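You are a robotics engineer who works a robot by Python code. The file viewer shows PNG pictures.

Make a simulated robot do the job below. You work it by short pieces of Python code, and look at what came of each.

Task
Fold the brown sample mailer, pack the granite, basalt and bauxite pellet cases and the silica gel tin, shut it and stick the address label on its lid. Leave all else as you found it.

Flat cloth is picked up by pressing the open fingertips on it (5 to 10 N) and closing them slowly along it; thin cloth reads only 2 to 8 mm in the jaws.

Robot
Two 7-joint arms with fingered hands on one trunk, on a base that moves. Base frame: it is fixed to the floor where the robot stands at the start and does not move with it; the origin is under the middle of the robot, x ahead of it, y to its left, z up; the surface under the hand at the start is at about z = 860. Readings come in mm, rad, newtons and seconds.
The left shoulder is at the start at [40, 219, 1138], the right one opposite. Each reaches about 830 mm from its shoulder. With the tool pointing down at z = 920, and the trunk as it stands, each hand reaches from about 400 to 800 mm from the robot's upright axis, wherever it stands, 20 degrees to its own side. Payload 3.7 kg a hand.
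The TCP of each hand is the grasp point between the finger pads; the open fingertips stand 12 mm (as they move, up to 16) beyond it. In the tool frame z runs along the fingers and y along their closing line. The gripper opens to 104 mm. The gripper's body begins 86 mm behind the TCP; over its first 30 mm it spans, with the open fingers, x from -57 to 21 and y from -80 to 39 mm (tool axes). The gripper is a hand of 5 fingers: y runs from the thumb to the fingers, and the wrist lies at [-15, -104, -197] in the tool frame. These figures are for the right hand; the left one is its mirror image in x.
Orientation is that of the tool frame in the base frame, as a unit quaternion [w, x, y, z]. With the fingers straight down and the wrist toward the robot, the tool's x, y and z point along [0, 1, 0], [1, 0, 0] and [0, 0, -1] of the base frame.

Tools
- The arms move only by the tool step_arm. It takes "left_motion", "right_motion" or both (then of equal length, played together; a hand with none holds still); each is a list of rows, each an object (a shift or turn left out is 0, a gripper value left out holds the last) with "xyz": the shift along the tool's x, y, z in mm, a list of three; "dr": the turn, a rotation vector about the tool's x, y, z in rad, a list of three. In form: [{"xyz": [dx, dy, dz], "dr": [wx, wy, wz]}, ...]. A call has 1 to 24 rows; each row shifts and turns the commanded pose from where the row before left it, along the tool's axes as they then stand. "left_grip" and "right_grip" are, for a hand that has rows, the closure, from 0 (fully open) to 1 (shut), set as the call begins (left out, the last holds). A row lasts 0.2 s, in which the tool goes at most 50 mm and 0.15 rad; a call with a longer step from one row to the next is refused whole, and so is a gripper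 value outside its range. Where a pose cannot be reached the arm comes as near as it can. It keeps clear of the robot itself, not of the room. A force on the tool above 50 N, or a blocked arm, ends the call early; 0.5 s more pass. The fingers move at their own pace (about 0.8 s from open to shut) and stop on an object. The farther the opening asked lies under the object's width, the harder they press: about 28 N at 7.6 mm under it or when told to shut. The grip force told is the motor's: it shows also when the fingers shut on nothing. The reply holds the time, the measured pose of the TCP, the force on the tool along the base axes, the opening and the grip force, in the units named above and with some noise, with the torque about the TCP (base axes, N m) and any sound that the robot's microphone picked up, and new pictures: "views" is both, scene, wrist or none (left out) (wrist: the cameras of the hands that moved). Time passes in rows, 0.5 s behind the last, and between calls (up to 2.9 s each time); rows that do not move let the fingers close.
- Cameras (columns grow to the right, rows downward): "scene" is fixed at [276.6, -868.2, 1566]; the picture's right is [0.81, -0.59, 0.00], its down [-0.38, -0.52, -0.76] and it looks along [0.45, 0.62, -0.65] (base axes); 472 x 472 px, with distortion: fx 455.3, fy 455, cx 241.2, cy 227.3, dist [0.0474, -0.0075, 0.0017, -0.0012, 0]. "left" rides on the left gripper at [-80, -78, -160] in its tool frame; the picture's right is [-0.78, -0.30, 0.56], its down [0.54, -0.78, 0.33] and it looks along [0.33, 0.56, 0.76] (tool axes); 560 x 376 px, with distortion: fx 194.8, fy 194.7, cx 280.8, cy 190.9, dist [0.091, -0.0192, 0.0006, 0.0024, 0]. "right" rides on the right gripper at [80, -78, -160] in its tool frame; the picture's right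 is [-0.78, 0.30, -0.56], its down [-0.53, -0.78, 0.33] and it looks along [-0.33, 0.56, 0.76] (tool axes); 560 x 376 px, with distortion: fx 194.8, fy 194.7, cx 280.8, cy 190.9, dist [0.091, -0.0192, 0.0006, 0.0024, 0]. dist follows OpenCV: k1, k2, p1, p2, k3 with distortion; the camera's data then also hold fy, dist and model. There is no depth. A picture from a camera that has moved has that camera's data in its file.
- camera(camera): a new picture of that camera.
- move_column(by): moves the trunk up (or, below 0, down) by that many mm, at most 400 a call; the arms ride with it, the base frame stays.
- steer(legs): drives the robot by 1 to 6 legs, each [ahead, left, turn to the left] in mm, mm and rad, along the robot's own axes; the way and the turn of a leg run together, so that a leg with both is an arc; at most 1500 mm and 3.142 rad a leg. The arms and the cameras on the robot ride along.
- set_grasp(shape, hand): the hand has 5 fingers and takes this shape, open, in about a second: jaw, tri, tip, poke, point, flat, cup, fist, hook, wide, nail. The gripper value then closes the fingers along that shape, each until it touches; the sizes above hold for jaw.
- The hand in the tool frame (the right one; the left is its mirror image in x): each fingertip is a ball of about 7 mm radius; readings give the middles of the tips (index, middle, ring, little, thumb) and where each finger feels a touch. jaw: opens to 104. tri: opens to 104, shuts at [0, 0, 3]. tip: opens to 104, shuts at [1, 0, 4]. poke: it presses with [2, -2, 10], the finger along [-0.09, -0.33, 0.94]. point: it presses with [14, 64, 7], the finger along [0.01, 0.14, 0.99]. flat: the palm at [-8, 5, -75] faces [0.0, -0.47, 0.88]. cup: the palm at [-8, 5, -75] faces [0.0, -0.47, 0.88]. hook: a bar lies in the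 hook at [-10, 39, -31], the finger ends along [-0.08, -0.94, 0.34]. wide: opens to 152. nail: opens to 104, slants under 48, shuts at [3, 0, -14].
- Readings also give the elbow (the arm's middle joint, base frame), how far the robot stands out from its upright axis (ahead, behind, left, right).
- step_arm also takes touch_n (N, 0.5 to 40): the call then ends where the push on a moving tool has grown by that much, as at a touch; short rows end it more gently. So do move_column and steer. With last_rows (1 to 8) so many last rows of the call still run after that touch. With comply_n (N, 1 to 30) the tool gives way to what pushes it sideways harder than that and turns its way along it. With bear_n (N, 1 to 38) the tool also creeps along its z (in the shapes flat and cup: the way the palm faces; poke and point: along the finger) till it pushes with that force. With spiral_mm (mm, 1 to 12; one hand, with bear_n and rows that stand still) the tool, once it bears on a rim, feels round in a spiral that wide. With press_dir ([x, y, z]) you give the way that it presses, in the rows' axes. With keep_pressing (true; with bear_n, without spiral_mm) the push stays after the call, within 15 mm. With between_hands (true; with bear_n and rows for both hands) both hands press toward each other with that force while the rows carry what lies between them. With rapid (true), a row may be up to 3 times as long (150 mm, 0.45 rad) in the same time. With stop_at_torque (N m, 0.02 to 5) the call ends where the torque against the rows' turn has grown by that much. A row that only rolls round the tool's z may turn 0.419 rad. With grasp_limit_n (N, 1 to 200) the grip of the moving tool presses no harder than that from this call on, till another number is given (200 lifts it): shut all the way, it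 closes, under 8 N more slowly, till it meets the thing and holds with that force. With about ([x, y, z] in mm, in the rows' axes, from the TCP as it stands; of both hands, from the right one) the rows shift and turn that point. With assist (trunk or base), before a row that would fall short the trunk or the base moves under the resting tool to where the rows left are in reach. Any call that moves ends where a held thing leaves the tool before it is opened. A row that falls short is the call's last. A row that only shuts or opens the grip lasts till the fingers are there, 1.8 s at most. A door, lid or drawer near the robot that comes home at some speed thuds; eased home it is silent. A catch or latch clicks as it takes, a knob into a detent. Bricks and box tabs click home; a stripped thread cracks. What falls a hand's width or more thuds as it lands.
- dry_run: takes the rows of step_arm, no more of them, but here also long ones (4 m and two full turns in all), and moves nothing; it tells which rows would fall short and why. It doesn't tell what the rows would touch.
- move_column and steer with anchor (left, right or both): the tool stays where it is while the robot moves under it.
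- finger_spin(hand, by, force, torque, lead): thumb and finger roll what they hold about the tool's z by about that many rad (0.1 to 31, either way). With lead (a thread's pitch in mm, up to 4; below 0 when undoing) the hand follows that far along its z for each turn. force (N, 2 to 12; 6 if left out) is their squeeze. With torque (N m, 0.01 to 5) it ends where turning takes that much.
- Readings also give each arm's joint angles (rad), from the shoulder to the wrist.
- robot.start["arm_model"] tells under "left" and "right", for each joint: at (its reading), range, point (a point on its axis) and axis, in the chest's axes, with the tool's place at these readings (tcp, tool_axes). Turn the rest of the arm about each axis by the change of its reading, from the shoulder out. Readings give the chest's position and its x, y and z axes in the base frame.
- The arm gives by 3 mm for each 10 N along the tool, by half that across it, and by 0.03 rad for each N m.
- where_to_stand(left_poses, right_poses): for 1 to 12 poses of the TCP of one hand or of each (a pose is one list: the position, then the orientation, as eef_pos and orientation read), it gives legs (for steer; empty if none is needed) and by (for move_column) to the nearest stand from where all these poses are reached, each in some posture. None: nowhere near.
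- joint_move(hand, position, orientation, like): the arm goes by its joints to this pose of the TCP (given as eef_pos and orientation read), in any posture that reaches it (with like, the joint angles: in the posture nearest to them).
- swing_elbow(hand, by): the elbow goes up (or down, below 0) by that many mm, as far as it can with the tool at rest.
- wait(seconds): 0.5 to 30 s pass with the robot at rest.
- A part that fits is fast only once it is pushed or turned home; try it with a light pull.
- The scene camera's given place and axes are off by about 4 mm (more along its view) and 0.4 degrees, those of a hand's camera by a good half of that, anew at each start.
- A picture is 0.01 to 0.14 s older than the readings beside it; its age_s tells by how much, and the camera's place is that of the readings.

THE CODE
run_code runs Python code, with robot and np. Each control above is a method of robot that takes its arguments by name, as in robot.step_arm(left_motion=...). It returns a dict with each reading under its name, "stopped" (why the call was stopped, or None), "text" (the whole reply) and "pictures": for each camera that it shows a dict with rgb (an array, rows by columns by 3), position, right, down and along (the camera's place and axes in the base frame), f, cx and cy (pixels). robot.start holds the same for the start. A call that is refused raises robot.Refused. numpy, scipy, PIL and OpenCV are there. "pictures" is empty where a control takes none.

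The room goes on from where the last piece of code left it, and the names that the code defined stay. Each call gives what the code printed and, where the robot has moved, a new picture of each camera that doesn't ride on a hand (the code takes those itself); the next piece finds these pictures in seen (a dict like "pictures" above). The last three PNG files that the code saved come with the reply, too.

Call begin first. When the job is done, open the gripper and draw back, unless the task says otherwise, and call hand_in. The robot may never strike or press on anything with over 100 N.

Request:
begin()

```text
The code runs in /workdir/runs/start0.
time_s: 0.0
left_eef_pos: [457.2, 7.3, 1110.3]
left_orientation: [-0.001, 0.707, 0.707, 0.0]
left_wrist_force: [0.5, 0.4, -1.1]
left_wrist_torque: [-0.03, -0.01, 0.03]
left_finger_gap: 103.5
left_grasp_force: 0.1
left_shape: jaw
left_fingertips: [[-5.8, 58.0, 3.5], [10.2, 58.1, 4.5], [28.1, 60.0, -0.2], [43.1, 56.2, -18.9], [-0.7, -58.6, 2.9]]
left_joint angles: [1.869, 0.342, -1.33, 1.833, 1.279, -1.763, 1.422]
left_elbow: [332.3, 309.7, 1230.3]
right_eef_pos: [472.1, -355.7, 1071.8]
right_orientation: [0.0, 0.707, 0.707, 0.0]
right_wrist_force: [-1.0, -0.6, 0.0]
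right_wrist_torque: [0.01, 0.01, 0.0]
right_finger_gap: 103.6
right_grasp_force: 0.1
right_shape: jaw
right_fingertips: [[5.8, 58.1, 2.3], [-11.3, 58.9, 4.0], [-27.5, 59.0, -0.1], [-43.0, 57.4, -18.7], [0.1, -59.1, 1.7]]
right_joint angles: [1.178, 1.176, -0.609, 1.923, -1.904, 1.649, -2.587]
right_elbow: [169.7, -505.7, 1104.0]
trunk travel left (down, up): [-375.0, 96.0]
robot x, y, heading: [-1.2, 0.6, -0.003]
stands out: [548.0, 359.0, 368.0, 585.0]
chest position: [2.5, -1.1, 1137.4]
chest axes: [[1.0, 0.0, -0.0019], [0.0, 1.0, 0.0016], [0.0019, -0.0016, 1.0]]
at 0 s; pictures: scene
```

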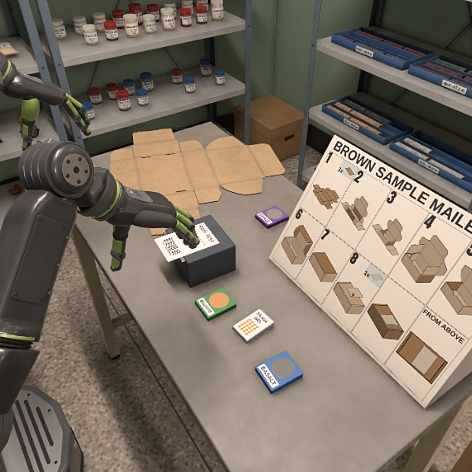

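```python
from PIL import Image
import cv2, json
print(robot.start.keys())
print(robot.start['arm_model'])
def save(p,name,s=2):
    im=Image.fromarray(p['rgb']); im=im.resize((int(im.width*s),int(im.height*s)),Image.LANCZOS); im.save(name)
for c in ['scene','left','right']:
    r=robot.camera(camera=c)
    p=r['pictures'][c]
    print({k:v for k,v in p.items() if k!='rgb'})
    save(p,c+'.png',2.5)
```

```text
dict_keys(['stopped', 'text', 'time_s', 'left_eef_pos', 'left_orientation', 'left_wrist_force', 'left_wrist_torque', 'left_finger_gap', 'left_grasp_force', 'left_shape', 'left_fingertips', 'left_joint angles', 'left_elbow', 'right_eef_pos', 'right_orientation', 'right_wrist_force', 'right_wrist_torque', 'right_finger_gap', 'right_grasp_force', 'right_shape', 'right_fingertips', 'right_joint angles', 'right_elbow', 'trunk travel left (down, up)', 'robot x, y, heading', 'stands out', 'chest position', 'chest axes', 'pictures', 'arm_model'])
{'left': {'at': [1.86872, 0.34226, -1.33046, 1.83207, 1.27985, -1.76348, 1.42314], 'range': [[-1.15192, 2.96706], [-0.40143, 2.56563], [-2.56563, 2.56563], [0.03491, 2.51327], [-2.86234, 2.86234], [-2.00713, 2.00713], [-3.00197, 3.00197]], 'point': [[37.8, 152.4, 0.4], [37.8, 220.9, 0.3], [123.5, 252.9, 26.7], [328.1, 309.2, 94.9], [346.8, 220.1, 124.6], [346.9, 26.9, 172.9], [380.1, 26.9, 129.1]], 'axis': [[0.0, -1.0, 0.0016], [-0.2953, 0.0015, 0.9554], [-0.9, -0.3361, -0.2776], [0.3631, -0.2256, -0.904], [-0.0006, 0.9702, -0.2424], [-0.7884, -0.1495, -0.5967], [-0.6037, 0.0015, 0.7972]], 'slides': [False, False, False, False, False, False, False], 'tcp': [451.9, 11.5, -24.1], 'tool_axes': [[-0.0011, 1.0, -0.0027], [1.0, 0.0011, 0.0023], [0.0023, -0.0027, -1.0]]}, 'right': {'at': [1.17827, 1.17583, -0.6086, 1.92353, -1.90346, 1.64934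, -2.58693], 'range': [[-1.15192, 2.96706], [-0.40143, 2.56563], [-2.56563, 2.56563], [0.03491, 2.51327], [-2.86234, 2.86234], [-2.00713, 2.00713], [-3.00197, 3.00197]], 'point': [[37.8, -148.8, 0.9], [37.8, -217.4, 1.0], [71.7, -305.2, -12.8], [166.7, -505.8, -33.9], [237.8, -472.3, 21.0], [362.8, -367.5, 135.1], [396.1, -367.6, 91.3]], 'axis': [[0.0, -1.0, 0.0016], [-0.3807, -0.0014, -0.9247], [0.3558, -0.9232, -0.1451], [-0.4825, -0.3144, 0.8175], [0.6281, 0.5263, 0.5732], [-0.4194, 0.8494, -0.3203], [0.6042, -0.0022, -0.7969]], 'slides': [False, False, False, False, False, False, False], 'tcp': [467.9, -353.0, -61.9], 'tool_axes': [[0.0004, 1.0, -0.0025], [1.0, -0.0004, 0.003], [0.003, -0.0025, -1.0]]}}
{'position': array([ 276.6, -868.2, 1566. ]), 'right': array([ 0.81  , -0.5865,  0.    ]), 'down': array([-0.3792, -0.5237, -0.7628]), 'along': array([ 0.4474,  0.6179, -0.6466]), 'f': 455.3, 'cx': 241.2, 'cy': 227.3, 'fy': 455.0, 'dist': array([ 0.0474, -0.0075,  0.0017, -0.0012,  0.    ]), 'model': 'radial', 'age_s': 0.015}
{'position': array([ 377.6,  -72. , 1269.7]), 'right': array([-0.2954, -0.7764, -0.5567]), 'down': array([-0.7782,  0.5335, -0.3312]), 'along': array([ 0.5542,  0.3354, -0.7618]), 'f': 194.8, 'cx': 280.8, 'cy': 190.9, 'fy': 194.7, 'dist': array([ 0.091 , -0.0192,  0.0006,  0.0024,  0.    ]), 'model': 'radial', 'age_s': 0.019}
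{'position': array([ 395. , -277.6, 1231. ]), 'right': array([ 0.2962, -0.7763,  0.5564]), 'down': array([-0.7767, -0.5348, -0.3326]), 'along': array([ 0.5558, -0.3337, -0.7614]), 'f': 194.8, 'cx': 280.8, 'cy': 190.9, 'fy': 194.7, 'dist': array([ 0.091 , -0.0192,  0.0006,  0.0024,  0.    ]), 'model': 'radial', 'age_s': 0.021}
at 0 s; pictures: scene.png, left.png, right.png
```

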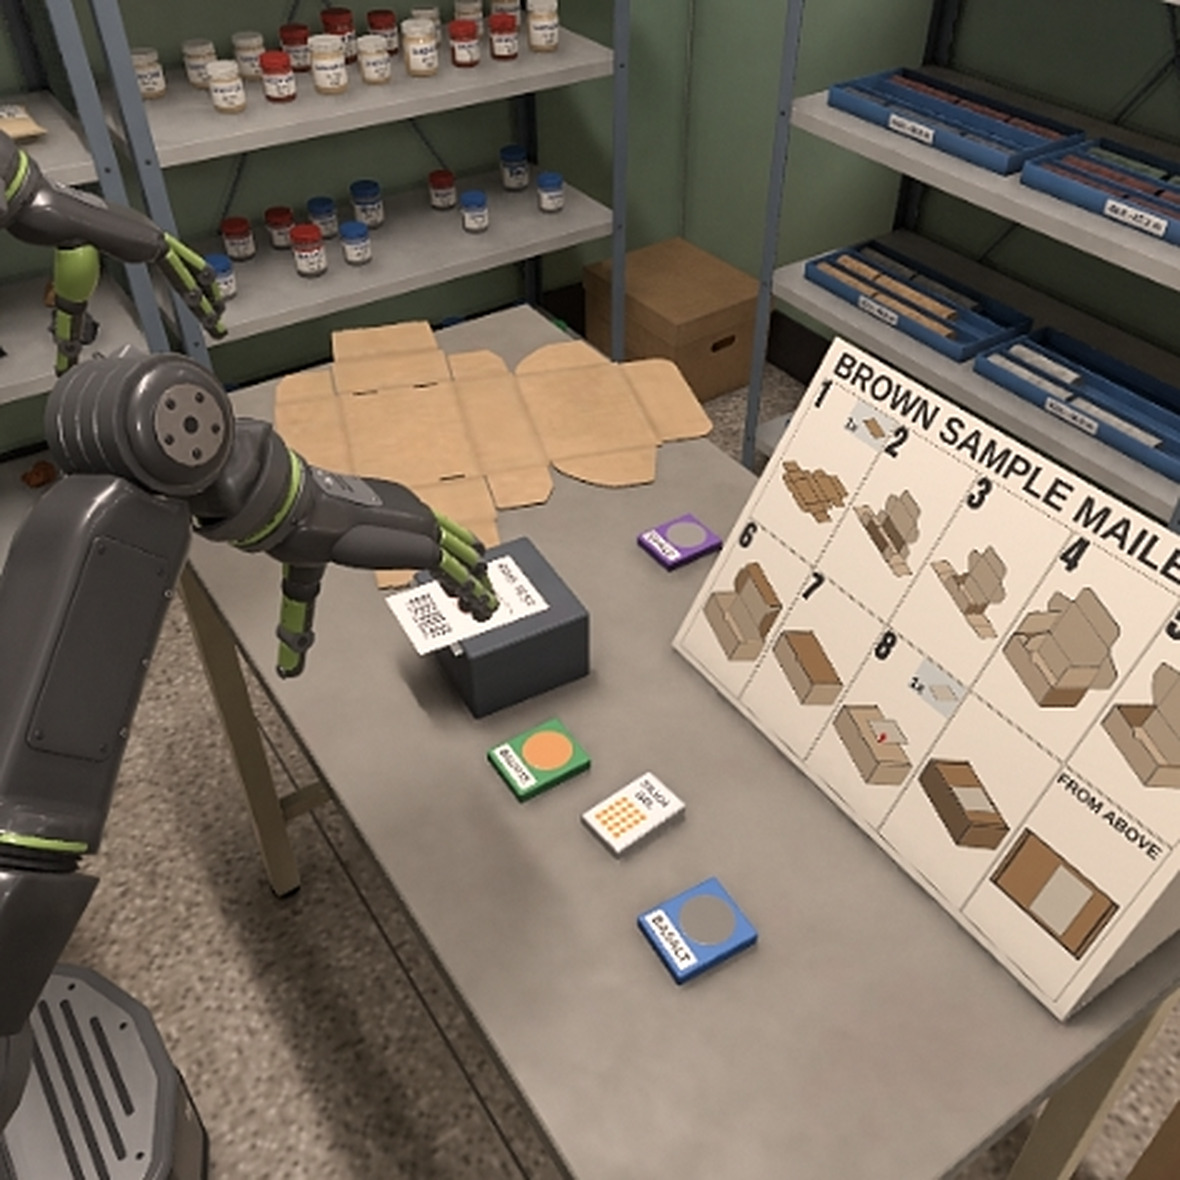

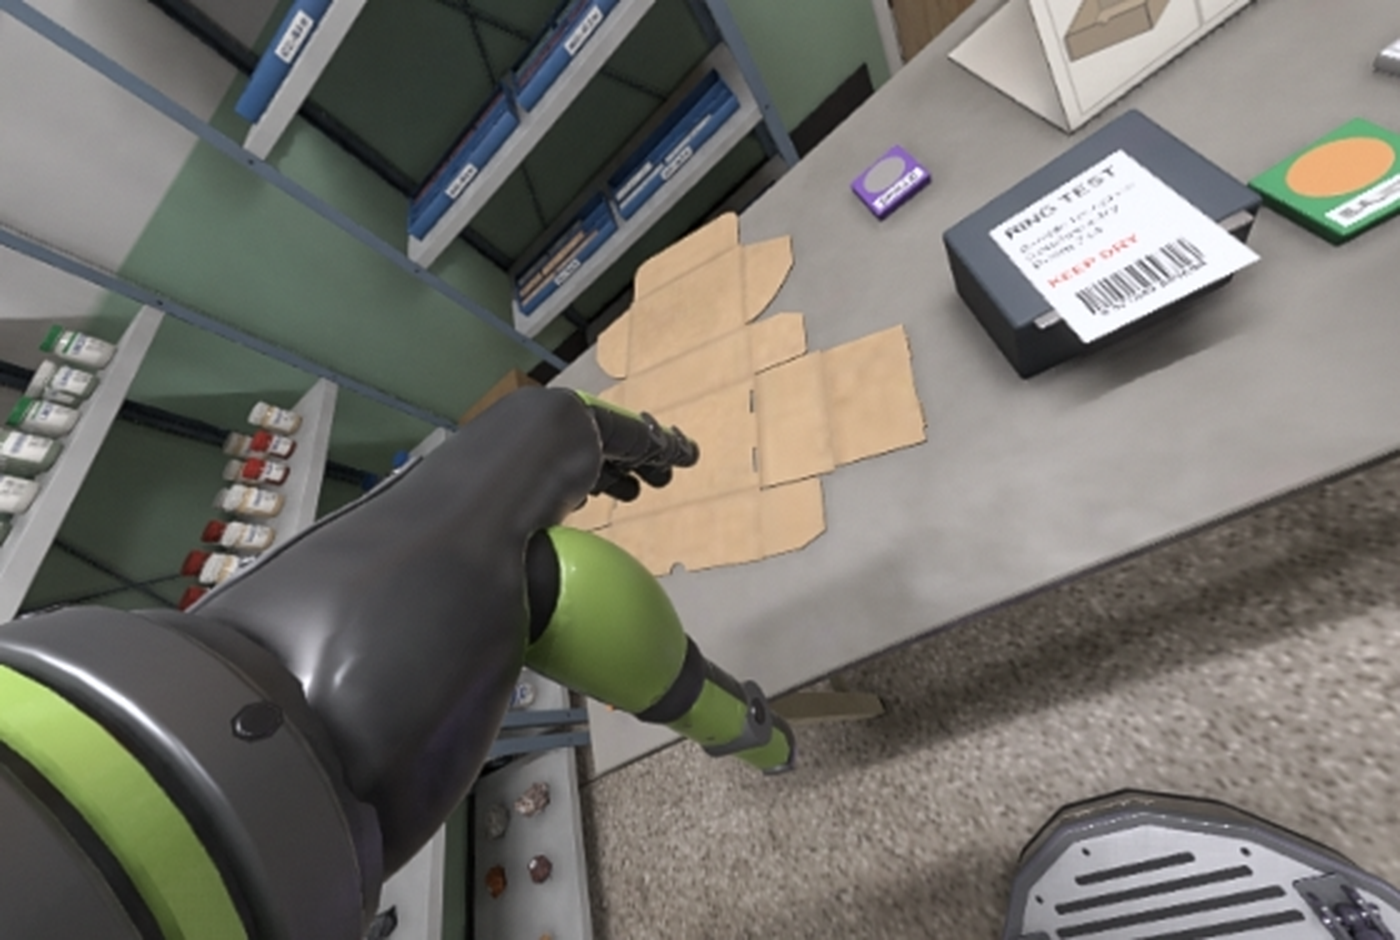

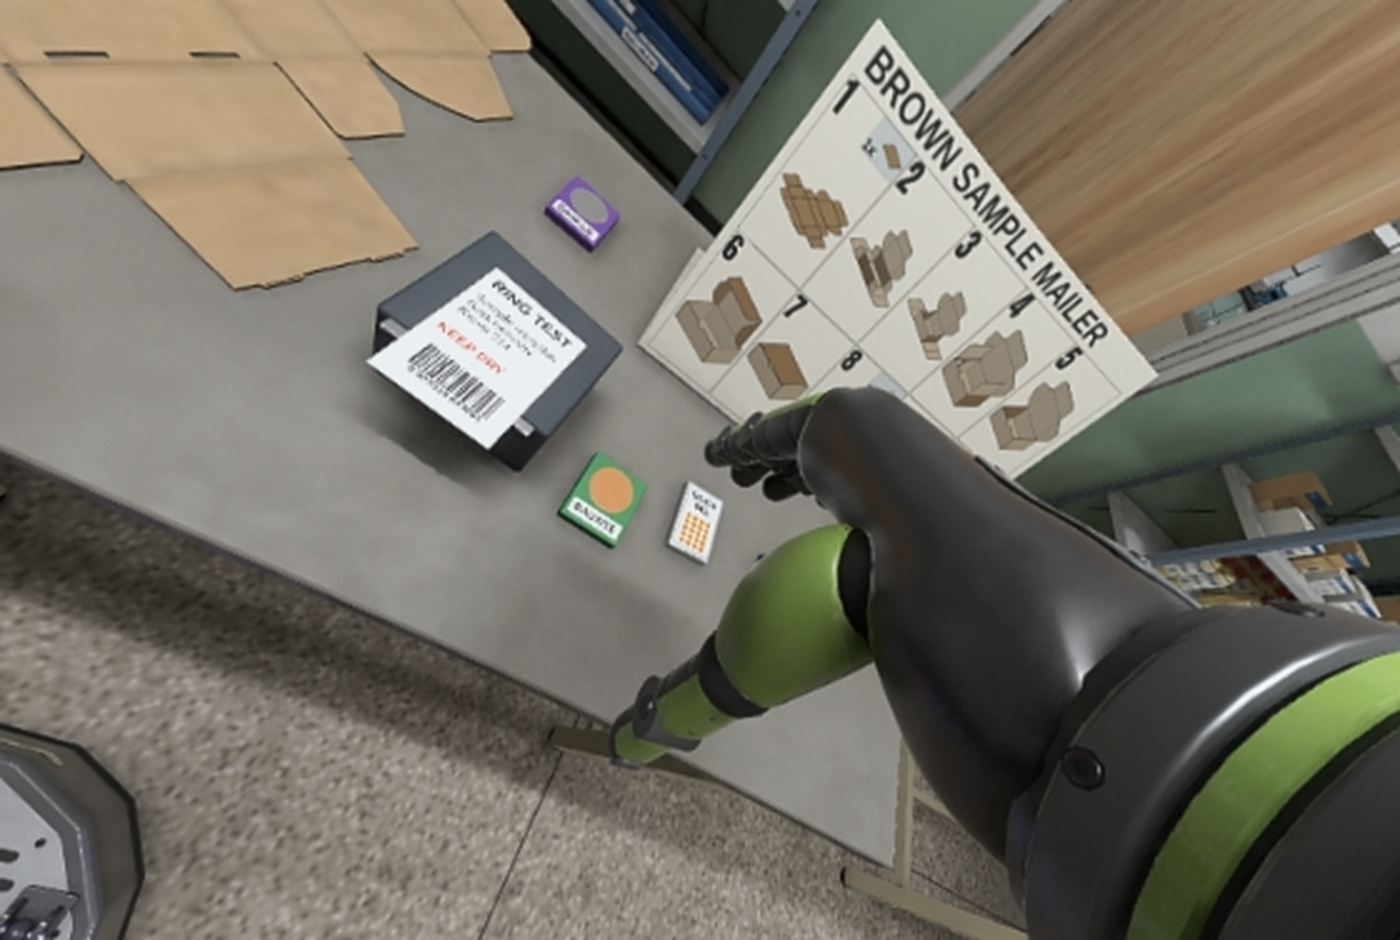

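```python
from scipy.spatial.transform import Rotation as Rot
import time
def Kd(p):
    K=np.array([[p['f'],0,p['cx']],[0,p.get('fy',p['f']),p['cy']],[0,0,1.]]); return K,np.array(p['dist'],float)
def Rc(p): return np.array([p['right'],p['down'],p['along']],float)
def proj(p,P):
    P=np.asarray(P,float).reshape(-1,3); K,d=Kd(p)
    C=(P-p['position'])@Rc(p).T
    x=C[:,0]/C[:,2]; y=C[:,1]/C[:,2]; r2=x*x+y*y
    k=1+d[0]*r2+d[1]*r2**2+d[4]*r2**3
    xd=x*k+2*d[2]*x*y+d[3]*(r2+2*x*x); yd=y*k+d[2]*(r2+2*y*y)+2*d[3]*x*y
    uv=np.stack([K[0,0]*xd+K[0,2],K[1,1]*yd+K[1,2]],1)
    uv[(C[:,2]<=1)|(r2>4.0)]=-1e4
    return uv
def ray(p,u,v):
    K,d=Kd(p)
    n=cv2.undistortPointsIter(np.array([[[u,v]]],float),K,d,None,None,(cv2.TERM_CRITERIA_COUNT|cv2.TERM_CRITERIA_EPS,100,1e-9))[0,0]
    r=Rc(p).T@np.array([n[0],n[1],1.]); return r/np.linalg.norm(r)
def onz(p,u,v,z):
    r=ray(p,u,v); o=np.array(p['position'],float); return o+r*(z-o[2])/r[2]
def tri(obs):
    A=np.zeros((3,3));b=np.zeros(3)
    for p,u,v in obs:
        r=ray(p,u,v);M=np.eye(3)-np.outer(r,r);A+=M;b+=M@p['position']
    X=np.linalg.solve(A,b)
    return X,[np.round(proj(p,X)[0]-[u,v],1) for p,u,v in obs]
def plane_view(p,O,U,V,w,h,s=2):
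    uu,vv=np.meshgrid((np.arange(int(w*s))+.5)/s,(np.arange(int(h*s))+.5)/s)
    P=np.array(O,float)+uu[...,None]*np.array(U,float)+vv[...,None]*np.array(V,float)
    uv=proj(p,P.reshape(-1,3)).reshape(uu.shape+(2,)).astype(np.float32)
    return cv2.remap(p['rgb'],uv[...,0],uv[...,1],cv2.INTER_CUBIC)
def ortho(p,xr,yr,z,s=2,name=None,grid=50):
    # up=+x, left=+y
    im=plane_view(p,[xr[1],yr[1],z],[0,-1,0],[-1,0,0],yr[1]-yr[0],xr[1]-xr[0],s).copy()
    if grid:
        ov=im.copy()
        for x in np.arange(np.ceil(xr[0]/grid)*grid,xr[1]+1,grid):
            v=int((xr[1]-x)*s); cv2.line(ov,(0,v),(im.shape[1],v),(0,255,255),1); cv2.putText(im,str(int(x)),(2,v-2),0,0.45,(255,0,0),1);cv2.putText(ov,str(int(x)),(2,v-2),0,0.45,(255,0,0),1)
        for y in np.arange(np.ceil(yr[0]/grid)*grid,yr[1]+1,grid):
            u=int((yr[1]-y)*s); cv2.line(ov,(u,0),(u,im.shape[0]),(0,255,255),1); cv2.putText(im,str(int(y)),(u+2,12),0,0.45,(255,0,0),1);cv2.putText(ov,str(int(y)),(u+2,12),0,0.45,(255,0,0),1)
        im=cv2.addWeighted(im,.7,ov,.3,0)
    if name: Image.fromarray(im).save(name)
    return im
def cam(c): return robot.camera(camera=c)['pictures'][c]
def crop(p,box,name,s=4):
    im=Image.fromarray(p['rgb']).crop(box); im=im.resize((int(im.width*s),int(im.height*s)),Image.BICUBIC); im.save(name)
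P0={c:cam(c) for c in ['scene','left','right']}
ortho(P0['scene'],(350,1100),(-700,550),860,1.1,'o1.png')
ortho(P0['left'],(350,1100),(-700,550),860,1.1,'o2.png')
crop(P0['scene'],(260,125,472,420),'b.png',4.5)
```

```text
at 0 s; pictures: o1.png, o2.png, b.png
```

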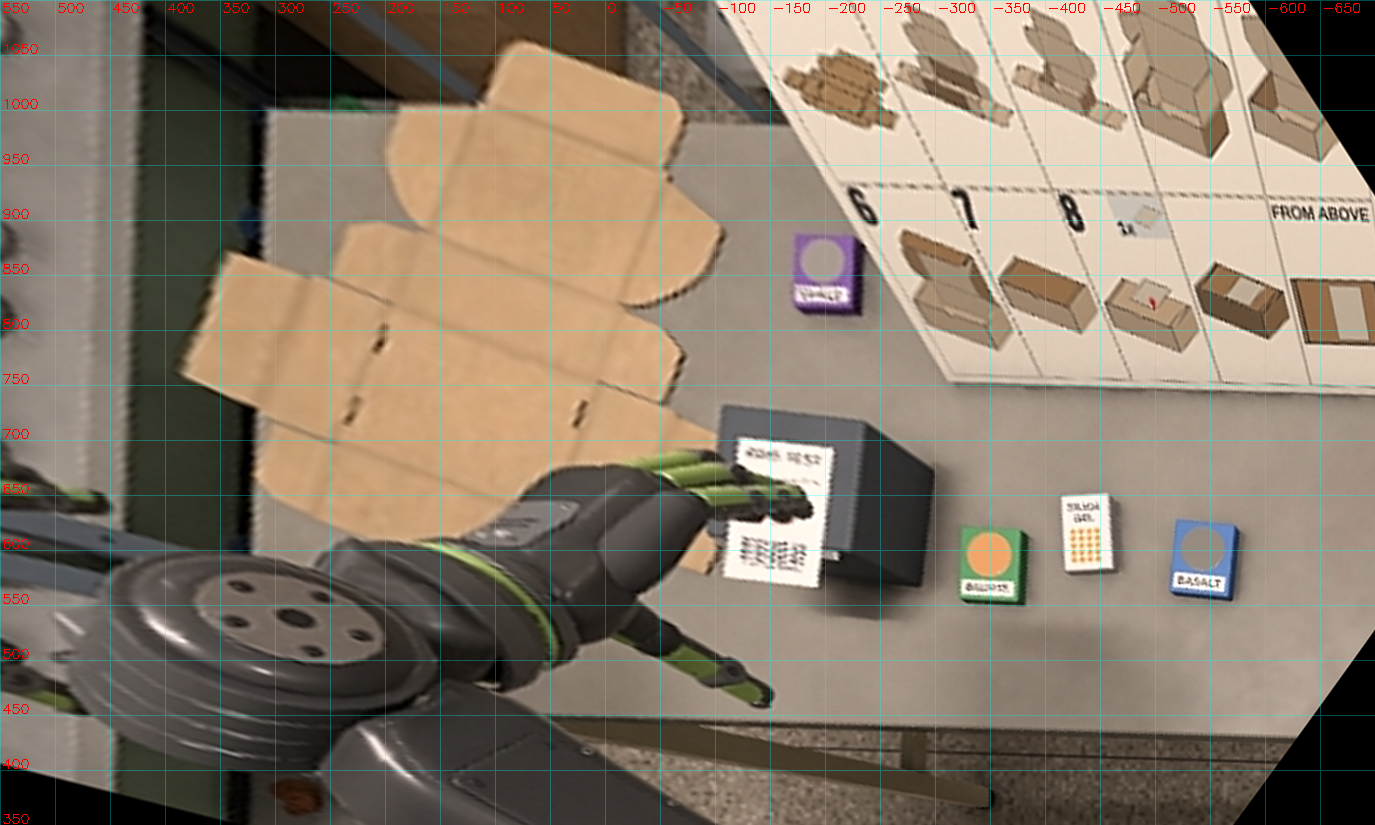

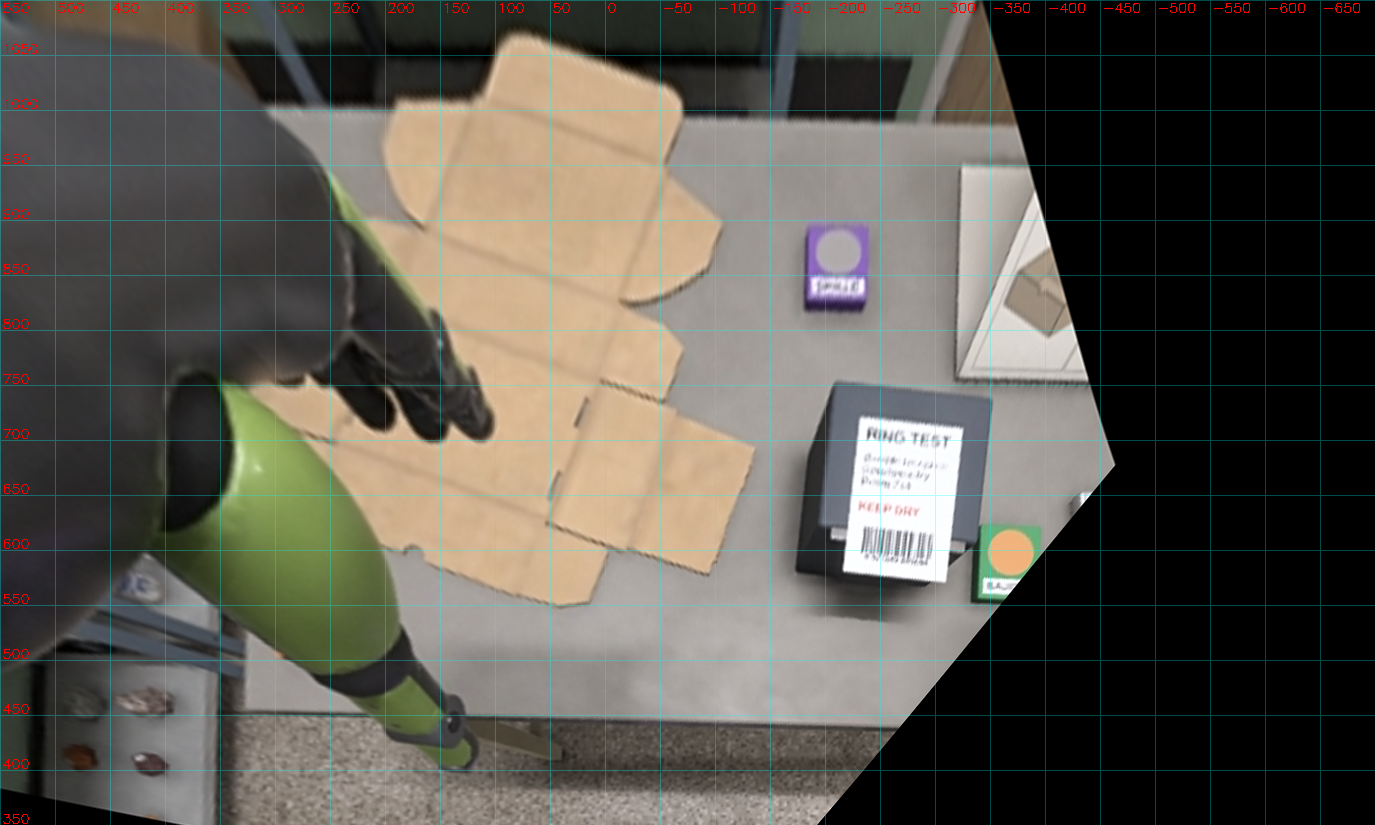

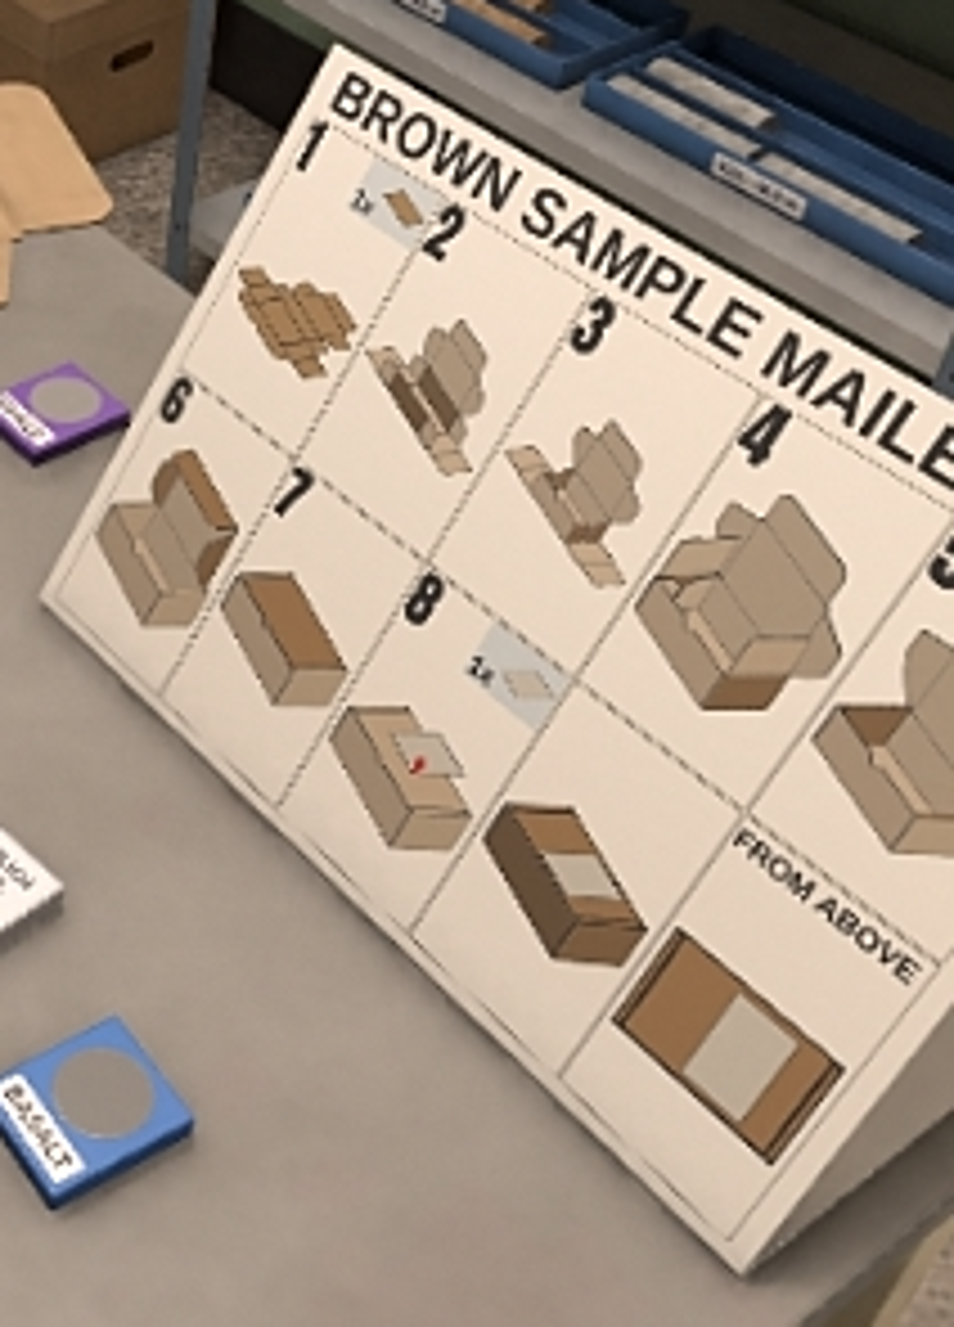

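```python
S={}
def upd(r):
    for k,v in r.items():
        if k not in('pictures','text'): S[k]=v
    return r
upd(robot.start)
def q2R(q): return Rot.from_quat([q[1],q[2],q[3],q[0]]).as_matrix()
def R2q(R):
    q=Rot.from_matrix(R).as_quat(); return [float(q[3]),float(q[0]),float(q[1]),float(q[2])]
def pose(h): return np.array(S[h+'_eef_pos'],float),q2R(S[h+'_orientation'])
R0=np.array([[0,1,0],[1,0,0],[0,0,-1.]]).T
def Rx(a): return Rot.from_euler('x',a,degrees=True).as_matrix()
def Ry(a): return Rot.from_euler('y',a,degrees=True).as_matrix()
def Rz(a): return Rot.from_euler('z',a,degrees=True).as_matrix()
r=robot.dry_run(right_motion=[{'xyz':[0,50,-50]}]); print(r)
r=upd(robot.wait(seconds=0.5)); print(r['text'])
```

```text
{'stopped': None, 'text': 'every row is in reach\nright fingertips at the last pose, as now bent (base frame): [[579.0, -349.0, 1120.0], [580.0, -366.0, 1119.0], [580.0, -383.0, 1123.0], [578.0, -398.0, 1142.0], [462.0, -355.0, 1121.0]]', 'every row is in reach': '', 'right fingertips at the last pose, as now bent (base frame)': [[579.0, -349.0, 1120.0], [580.0, -366.0, 1119.0], [580.0, -383.0, 1123.0], [578.0, -398.0, 1142.0], [462.0, -355.0, 1121.0]], 'pictures': {}}
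time_s: 0.5
left_eef_pos: [456.7, 7.5, 1110.3]
left_orientation: [-0.001, 0.707, 0.707, 0.0]
left_wrist_force: [0.0, 0.5, -0.7]
left_mean force: [-0.13, -0.07, -0.29]
left_wrist_torque: [-0.01, 0.01, 0.02]
left_finger_gap: 103.5
left_grasp_force: 0.1
left_shape: jaw
left_fingertips: [[-5.8, 58.0, 3.5], [10.2, 58.1, 4.5], [28.1, 60.0, -0.2], [43.1, 56.2, -18.9], [-0.7, -58.6, 2.9]]
left_joint angles: [1.869, 0.342, -1.33, 1.833, 1.281, -1.765, 1.424]
left_elbow: [332.3, 309.7, 1230.3]
right_eef_pos: [471.7, -355.9, 1071.6]
right_orientation: [-0.001, 0.707, 0.707, 0.0]
right_wrist_force: [-0.5, 0.1, 0.1]
right_mean force: [0.07, 0.11, 0.11]
right_wrist_torque: [-0.04, -0.02, -0.01]
right_finger_gap: 103.6
right_grasp_force: 0.3
right_shape: jaw
right_fingertips: [[5.8, 58.1, 2.3], [-11.3, 58.9, 4.0], [-27.5, 59.0, -0.1], [-43.0, 57.4, -18.7], [0.1, -59.1, 1.7]]
right_joint angles: [1.178, 1.176, -0.607, 1.923, -1.902, 1.649, -2.587]
right_elbow: [166.4, -509.3, 1103.3]
trunk travel left (down, up): [-375.0, 96.0]
robot x, y, heading: [-1.2, 0.6, -0.003]
stands out: [548.0, 359.0, 368.0, 585.0]
chest position: [2.4, -1.1, 1137.4]
chest axes: [[1.0, 0.0, -0.0019], [0.0, 1.0, 0.0016], [0.0019, -0.0016, 1.0]]
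at 1 s; pictures: scene
```

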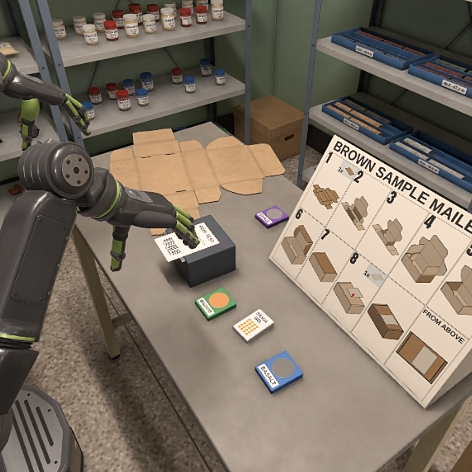

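```python
CMD={h:pose(h) for h in('left','right')}
def sync(h=None):
    for k in([h] if h else['left','right']): CMD[k]=pose(k)
def interp(a,b,t):
    rv=Rot.from_matrix(a[1].T@b[1]).as_rotvec()
    return a[0]+(b[0]-a[0])*t, a[1]@Rot.from_rotvec(rv*t).as_matrix()
def nseg(a,b,step,rstep):
    return max(1,int(np.ceil(max(np.linalg.norm(b[0]-a[0])/step,Rot.from_matrix(a[1].T@b[1]).magnitude()/rstep)-1e-6)))
def torows(start,seq):
    rows=[];p,R=start
    for q,Q in seq:
        rows.append({'xyz':[float(x) for x in R.T@(q-p)],'dr':[float(x) for x in Rot.from_matrix(R.T@Q).as_rotvec()]});p,R=q,Q
    return rows
def norm_wps(h,wps):
    out=[];cur=CMD[h]
    for w in wps:
        if isinstance(w,tuple): p,R=w
        else: p,R=w,None
        cur=(np.array(p,float) if p is not None else cur[0], R if R is not None else cur[1]); out.append(cur)
    return out
def brief(h):
    p,R=pose(h);c=CMD[h]
    return f"{h[0].upper()} p={np.round(p,1)} err={np.round(p-c[0],1)} rerr={np.degrees(Rot.from_matrix(c[1].T@R).magnitude()):.1f} F={S[h+'_wrist_force']} gap={S[h+'_finger_gap']} gf={S[h+'_grasp_force']}"
KNOWN=('time_s','left_','right_','trunk travel','robot x','stands out','chest ')
def extra(r):
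    return [l for l in r['text'].split('\n') if (not l.startswith(KNOWN)) or 'touch' in l or 'feel' in l]
LAST={}
def move(left=None,right=None,step=40,rstep=0.13,lg=None,rg=None,quiet=False,dry=False,**kw):
    W={h:norm_wps(h,w) for h,w in(('left',left),('right',right)) if w is not None}
    n=max(len(w) for w in W.values())
    for h in W: W[h]+= [W[h][-1]]*(n-len(W[h]))
    seq={h:[] for h in W};cur={h:CMD[h] for h in W}
    for i in range(n):
        k=max(nseg(cur[h],W[h][i],step,rstep) for h in W)
        for h in W:
            seq[h]+=[interp(cur[h],W[h][i],(j+1)/k) for j in range(k)];cur[h]=W[h][i]
    N=len(next(iter(seq.values())))
    if dry:
        a={h+'_motion':torows(CMD[h],W[h]) for h in W}
        r=robot.dry_run(**a);print(r['text']);return r
    for s in range(0,N,24):
        a={h+'_motion':torows(CMD[h],seq[h][s:s+24]) for h in W}
        if lg is not None:a['left_grip']=lg
        if rg is not None:a['right_grip']=rg
        r=upd(robot.step_arm(**a,**kw));LAST['r']=r
        for h in W: CMD[h]=seq[h][s:s+24][-1]
        ex=extra(r)
        if ex and not quiet: print('  >',' | '.join(ex))
        bad=r['stopped'] is not None
        for h in W:
            p,R=pose(h)
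            if bad or 'bear_n' in kw or 'comply_n' in kw or np.linalg.norm(p-CMD[h][0])>12: 
                if not bad and 'bear_n' not in kw and 'comply_n' not in kw: print('  !! off',h,np.round(p-CMD[h][0],1)); bad=True
                sync(h)
        if bad:
            if r['stopped']: print('  STOP:',r['stopped'])
            break
    if not quiet:
        for h in W: print(brief(h))
    return r
def jm(h,p,R,like=None):
    kw={} if like is None else {'like':[float(x) for x in like]}
    r=upd(robot.joint_move(hand=h,position=[float(x) for x in p],orientation=R2q(R),**kw));sync(h);print(extra(r),brief(h),S[h+'_joint angles']);return r
def shape(h,s):
    r=upd(robot.set_grasp(shape=s,hand=h));print(extra(r),S[h+'_fingertips']);return r
def tips(h):
    p,R=pose(h);return p+np.array(S[h+'_fingertips'])@R.T
np.set_printoptions(suppress=True,precision=2,linewidth=160)
# board plane
for uv in [(334,135),(269,259),(425,408)]: print(onz(P0['scene'],*uv,860))
print(tri([(P0['scene'],334.5,135),(P0['right'],878/2.5,20/2.5)]))
print(tri([(P0['scene'],269,259),(P0['right'],640/2.5,343/2.5)]))
move(right=[([600,-440,1071],R0@Rx(-0))],dry=True)
```

```text
[1264.82   -0.85  860.  ]
[ 751.27 -317.65  860.  ]
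[ 741.21 -734.05  860.  ]
(array([ 897.03, -324.6 , 1124.64]), [array([-0. , -0.7]), array([-0.3,  1. ])])
(array([ 749.25, -321.66,  868.01]), [array([ 0.6, -1.2]), array([-0.4,  1.1])])
every row is in reach
right fingertips at the last pose, as now bent (base frame): [[657.0, -433.0, 1070.0], [658.0, -450.0, 1069.0], [658.0, -467.0, 1073.0], [656.0, -482.0, 1092.0], [540.0, -439.0, 1071.0]]
at 1 s; pictures: scene
```

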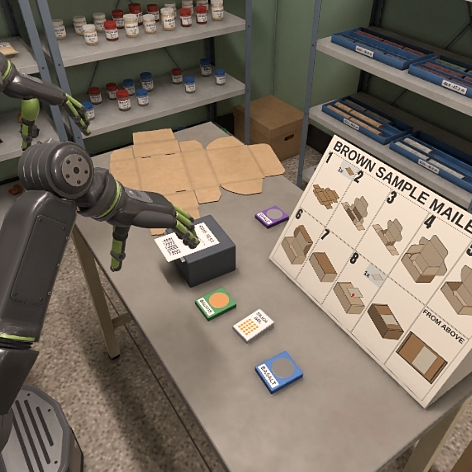

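```python
Rb=Ry(-20)@R0
move(right=[([600,-440,1071],R0),([700,-480,1030],Rb)])
pa=cam('right')
move(right=[([700,-620,1030],Rb)])
pb=cam('right')
O=np.array([897,-324.6,1124.6]);U=np.array([-10,-416,0.]);U/=np.linalg.norm(U);V=np.array([749.3,-321.7,868])-O;L=np.linalg.norm(V);V/=L
Image.fromarray(plane_view(pa,O-U*10-V*10,U,V,440,L+20,3)).save('a.png')
Image.fromarray(plane_view(pb,O-U*10-V*10,U,V,440,L+20,3)).save('b.png')
```

```text
> right hand out of reach, approached as far as the arm can: row 6 (row 6: joint 7 at its end (1 is at the shoulder); short by 34.0 mm and 0.105 rad) | right joints allow a turn about the tool's z of: [1.745, 0.0]
  !! off right [-63.9  25.7  27. ]
R p=[ 636.1 -454.3 1057. ] err=[0. 0. 0.] rerr=0.0 F=[0.2, 0.4, 0.5] gap=103.2 gf=0.1
  > right hand out of reach, approached as far as the arm can: row 1 (row 1: joint 7 at its end (1 is at the shoulder); short by 34.0 mm and 0.035 rad) | right joints allow a turn about the tool's z of: [1.745, 0.0]
  !! off right [-60.4 162.9  25.8]
R p=[ 639.6 -457.1 1055.8] err=[0. 0. 0.] rerr=0.0 F=[-0.5, 0.2, 0.0] gap=103.2 gf=0.1
at 4 s; pictures: scene, a.png, b.png
```

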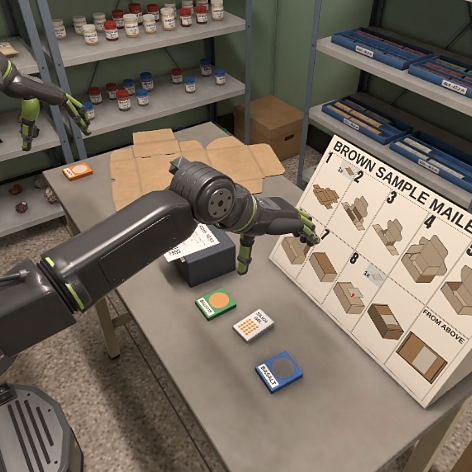

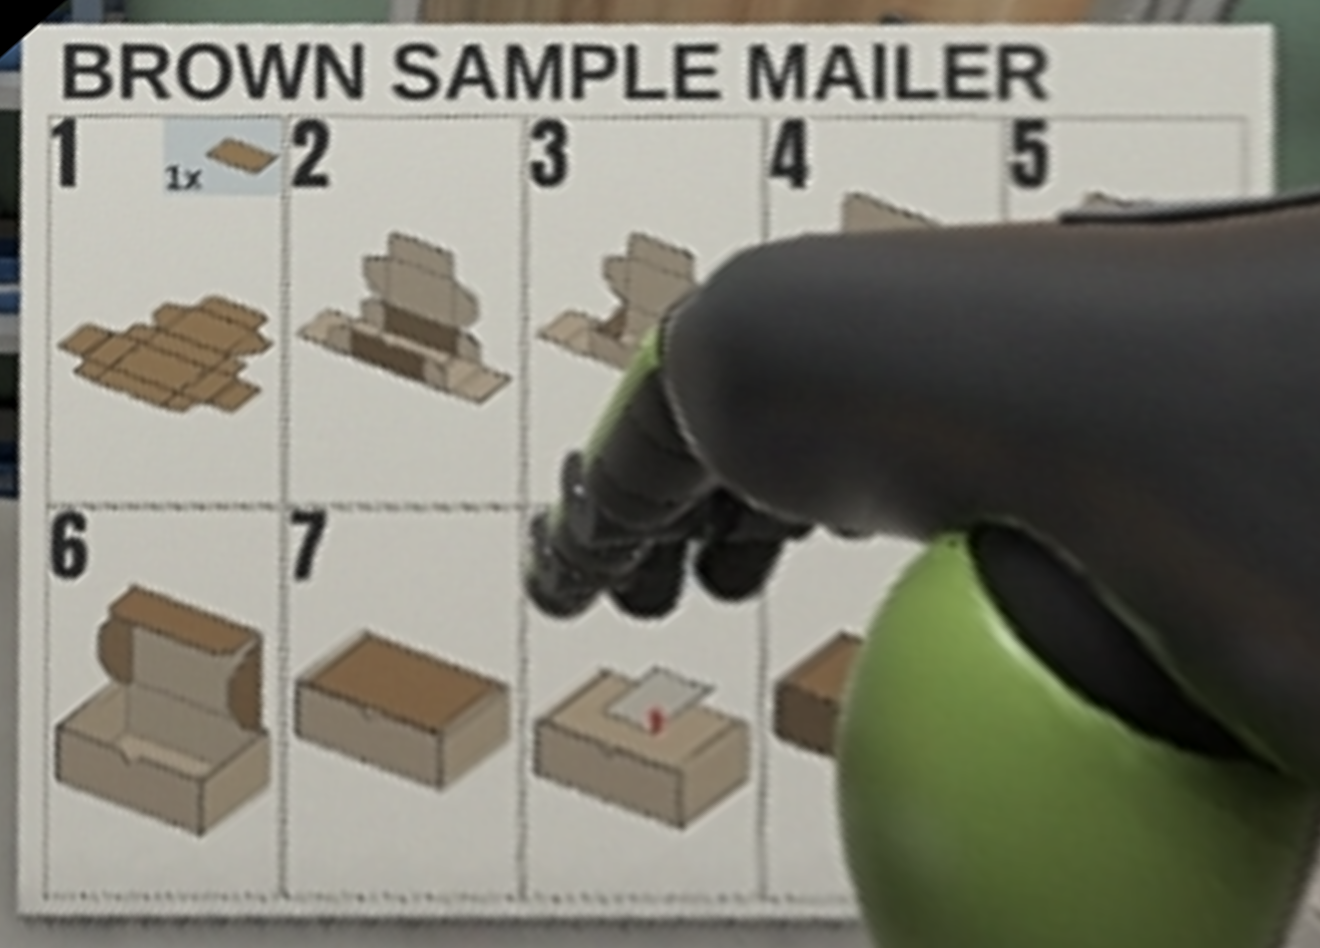

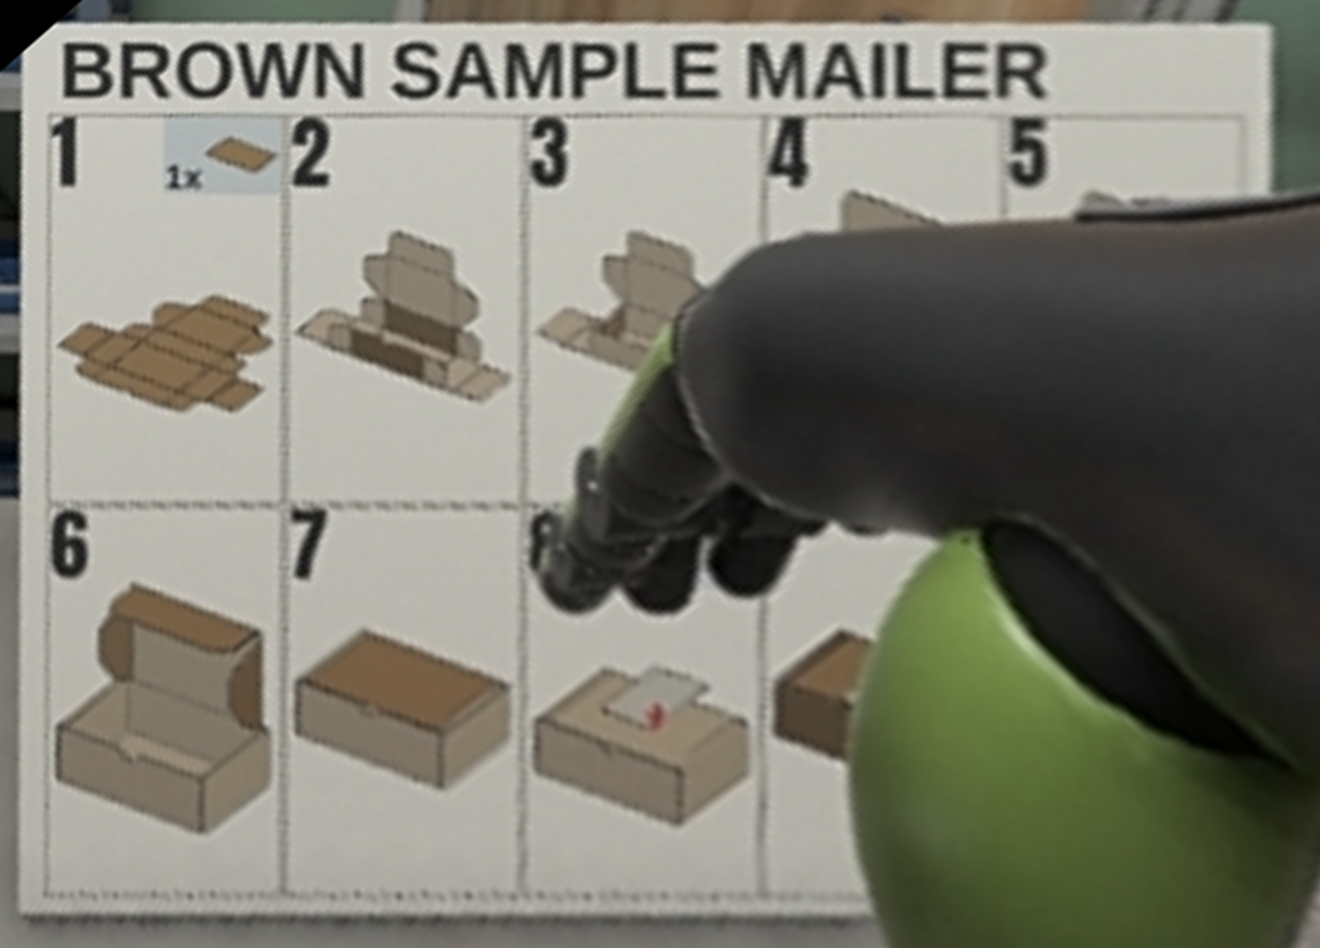

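```python
AM=robot.start['arm_model']
def chest():
    return np.array(S['chest position'],float),np.array(S['chest axes'],float).T
def rodr(a,t):
    K=np.array([[0,-a[2],a[1]],[a[2],0,-a[0]],[-a[1],a[0],0]]);return np.eye(3)+np.sin(t)*K+(1-np.cos(t))*K@K
MD={}
for h in AM:
    m=AM[h];ax=np.array(m['axis'],float);ax/=np.linalg.norm(ax,axis=1)[:,None]
    TA=np.array(m['tool_axes'],float).T;u,_,vt=np.linalg.svd(TA)
    MD[h]=dict(at=np.array(m['at']),rng=np.array(m['range']),pt=np.array(m['point'],float),ax=ax,tcp=np.array(m['tcp'],float),TA=u@vt)
def fk(h,q,ch=None):
    m=MD[h];t,R=ch if ch is not None else chest();t=t.copy();R=R.copy();pts=[];axs=[]
    for i in range(7):
        pts.append(R@m['pt'][i]+t);axs.append(R@m['ax'][i])
        Q=rodr(m['ax'][i],q[i]-m['at'][i]);t=t+R@(m['pt'][i]-Q@m['pt'][i]);R=R@Q
    return R@m['tcp']+t,R@m['TA'],np.array(pts),np.array(axs)
def ik(h,p,R,q0,ch=None,it=60,center=0.05,marg=0.03):
    m=MD[h];q=np.array(q0,float);lo=m['rng'][:,0]+marg;hi=m['rng'][:,1]-marg;mid=(lo+hi)/2;half=(hi-lo)/2
    for k in range(it):
        a,A,pts,axs=fk(h,q,ch)
        e=np.r_[(p-a)/300,Rot.from_matrix(R@A.T).as_rotvec()]
        J=np.vstack([np.cross(axs,a-pts).T/300,axs.T])
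        if np.linalg.norm(e)<1e-3 and (k>8 or center==0):break
        Ji=J.T@np.linalg.inv(J@J.T+1e-3*np.eye(6))
        z=-center*((q-mid)/half)**3*(1 if k<it*0.6 else 0)*3
        dq=Ji@e+(np.eye(7)-Ji@J)@z
        n=np.abs(dq).max()
        if n>0.4:dq*=0.4/n
        q=np.clip(q+dq,lo,hi)
    a,A,pts,axs=fk(h,q,ch)
    return q,np.linalg.norm(p-a),Rot.from_matrix(R@A.T).magnitude()
def margin(h,q):
    r=MD[h]['rng'];return np.minimum(q-r[:,0],r[:,1]-q)
def iks(h,p,R,ch=None,n=25,seed=0):
    rs=np.random.RandomState(seed);r=MD[h]['rng'];out=[]
    for i in range(n):
        q0=r[:,0]+(r[:,1]-r[:,0])*(0.15+0.7*rs.rand(7))
        q,ep,er=ik(h,np.array(p,float),R,q0,ch)
        if ep<2 and er<0.01 and not any(np.abs(q-o).max()<0.35 for o in out): out.append(q)
    out.sort(key=lambda q:-margin(h,q).min());return out
def showiks(h,p,R,ch=None,n=25):
    o=iks(h,p,R,ch,n)
    for q in o[:6]:
        pts=fk(h,q,ch)[2];print(q,'m%.2f'%margin(h,q).min(),'elbow',pts[3].round(),'wrist',pts[5].round())
    return o
for h in AM:
    a,A,pts,axs=fk(h,S[h+'_joint angles']);print(a,pose(h)[0],S[h+'_joint angles'],(pts[5]-a)@A,axs[6]@A,(pts[6]-a)@A)
showiks('right',[700,-480,1030],Rb);print()
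showiks('right',[600,-620,1050],Rz(-20)@R0);print()
showiks('left',[600,200,1050],R0);
```

```text
[ 453.34   10.89 1112.3 ] [ 457.2    7.4 1110.3] [1.864, 0.34, -1.321, 1.833, 1.278, -1.772, 1.421] [  14.98 -104.53 -197.28] [ 0.  -0.6 -0.8] [  15.07  -71.43 -153.41]
[ 635.74 -454.76 1058.45] [ 639.6 -457.1 1055.8] [1.902, 1.019, -1.768, 1.131, -1.557, 0.941, -3.004] [ -15.   -104.5  -197.28] [0.  0.6 0.8] [ -15.01  -71.33 -153.38]
[ 1.37  0.88 -0.93  0.89  1.25 -0.86 -0.11] m0.86 elbow [ 254. -451. 1106.] wrist [ 534. -495. 1180.]
[ 1.21  0.74 -0.43  0.89  0.93 -1.03 -0.22] m0.85 elbow [ 271. -426. 1070.] wrist [ 534. -495. 1180.]
[ 1.16  0.55  0.04  0.89  0.58 -1.18 -0.4 ] m0.83 elbow [ 297. -383. 1048.] wrist [ 534. -495. 1180.]
[ 1.79  0.93 -1.84  0.89  1.82 -0.58 -0.1 ] m0.72 elbow [ 243. -460. 1176.] wrist [ 534. -495. 1180.]
[ 1.25  0.3   0.59  0.89  0.1  -1.27 -0.68] m0.70 elbow [ 330. -322. 1059.] wrist [ 534. -495. 1180.]
[ 1.43  0.14  1.08  0.89 -0.34 -1.24 -0.94] m0.54 elbow [ 350. -280. 1103.] wrist [ 534. -495. 1180.]

[1.95 0.51 2.14 0.44 1.1  1.03 2.54] m0.41 elbow [ 294. -387. 1228.] wrist [ 497. -598. 1247.]
[1.82 0.47 1.62 0.44 1.69 1.16 2.52] m0.41 elbow [ 306. -379. 1204.] wrist [ 497. -598. 1247.]
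[1.68 0.5  1.07 0.44 2.29 1.29 2.58] m0.40 elbow [ 308. -385. 1175.] wrist [ 497. -598. 1247.]
[ 1.54  0.74 -0.19  0.44  0.41 -1.35 -0.28] m0.40 elbow [ 278. -429. 1150.] wrist [ 497. -598. 1247.]
[ 1.59  0.82 -0.63  0.44  0.8  -1.3  -0.2 ] m0.40 elbow [ 266. -441. 1158.] wrist [ 497. -598. 1247.]
[ 1.68  0.5   1.08  0.43 -0.87 -1.29 -0.56] m0.40 elbow [ 308. -385. 1176.] wrist [ 497. -598. 1247.]

[ 1.9   0.71 -1.7   1.53 -1.81  1.22 -2.27] m0.74 elbow [ 281.  413. 1216.] wrist [ 495.  215. 1247.]
[ 1.54  0.67 -1.15  1.53 -2.08  1.51 -2.38] m0.50 elbow [ 300.  404. 1136.] wrist [ 495.  215. 1247.]
[ 1.34  0.57 -0.83  1.53  0.85 -1.67  0.64] m0.33 elbow [ 312.  379. 1087.] wrist [ 496.  215. 1247.]
[ 1.15  0.33 -0.41  1.53  0.5  -1.87  0.4 ] m0.14 elbow [ 324.  316. 1031.] wrist [ 496.  215. 1247.]
[ 1.08  0.01 -0.03  1.53  0.03 -1.96  0.04] m0.04 elbow [ 330.  224. 1005.] wrist [ 496.  215. 1247.]
[ 1.15 -0.36  0.42  1.53 -0.52 -1.86 -0.39] m0.04 elbow [ 322.  116. 1033.] wrist [ 496.  215. 1247.]
at 4 s; pictures: none, as the robot has not moved
```

```python
move(right=[([520,-420,1100],R0)])
jm('right',[560,-520,1090],Rz(-20)@Rb,like=[1.3,0.9,-0.9,1.4,1.2,-1.1,-0.1])
move(right=[([640,-620,1070],Rz(-20)@Rb)])
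pb=cam('right')
Image.fromarray(plane_view(pb,O-U*10-V*10,U,V,440,L+20,3)).save('b.png')
move(left=[([640,260,1080],Rz(20)@R0)])
pl=cam('left');save(pl,'l.png',2.5)
ortho(pl,(420,1100),(-200,450),861,1.8,'o1.png')
```

```text
> right joints allow a turn about the tool's z of: [2.269, 0.0]
R p=[ 516.7 -421.9 1098.9] err=[-3.3 -1.9 -1.1] rerr=0.2 F=[0.3, -0.6, 0.0] gap=103.2 gf=0.0
[] R p=[ 560.7 -519.3 1089.5] err=[0. 0. 0.] rerr=0.0 F=[0.4, 0.4, 0.2] gap=103.2 gf=0.0 [1.136, 1.29, -0.689, 1.616, 0.927, -1.185, 0.576]
  > right joints allow a turn about the tool's z of: [1.222, -0.524]
R p=[ 639.9 -617.6 1071.2] err=[-0.1  2.4  1.2] rerr=0.2 F=[-0.2, 0.2, 0.9] gap=103.2 gf=0.0
  > left joints allow a turn about the tool's z of: [1.571, -1.222]
L p=[ 637.   261.  1080.1] err=[-3.   1.   0.1] rerr=0.1 F=[-0.5, 0.0, -0.2] gap=103.8 gf=0.1
at 14 s; pictures: scene, b.png, l.png, o1.png
```

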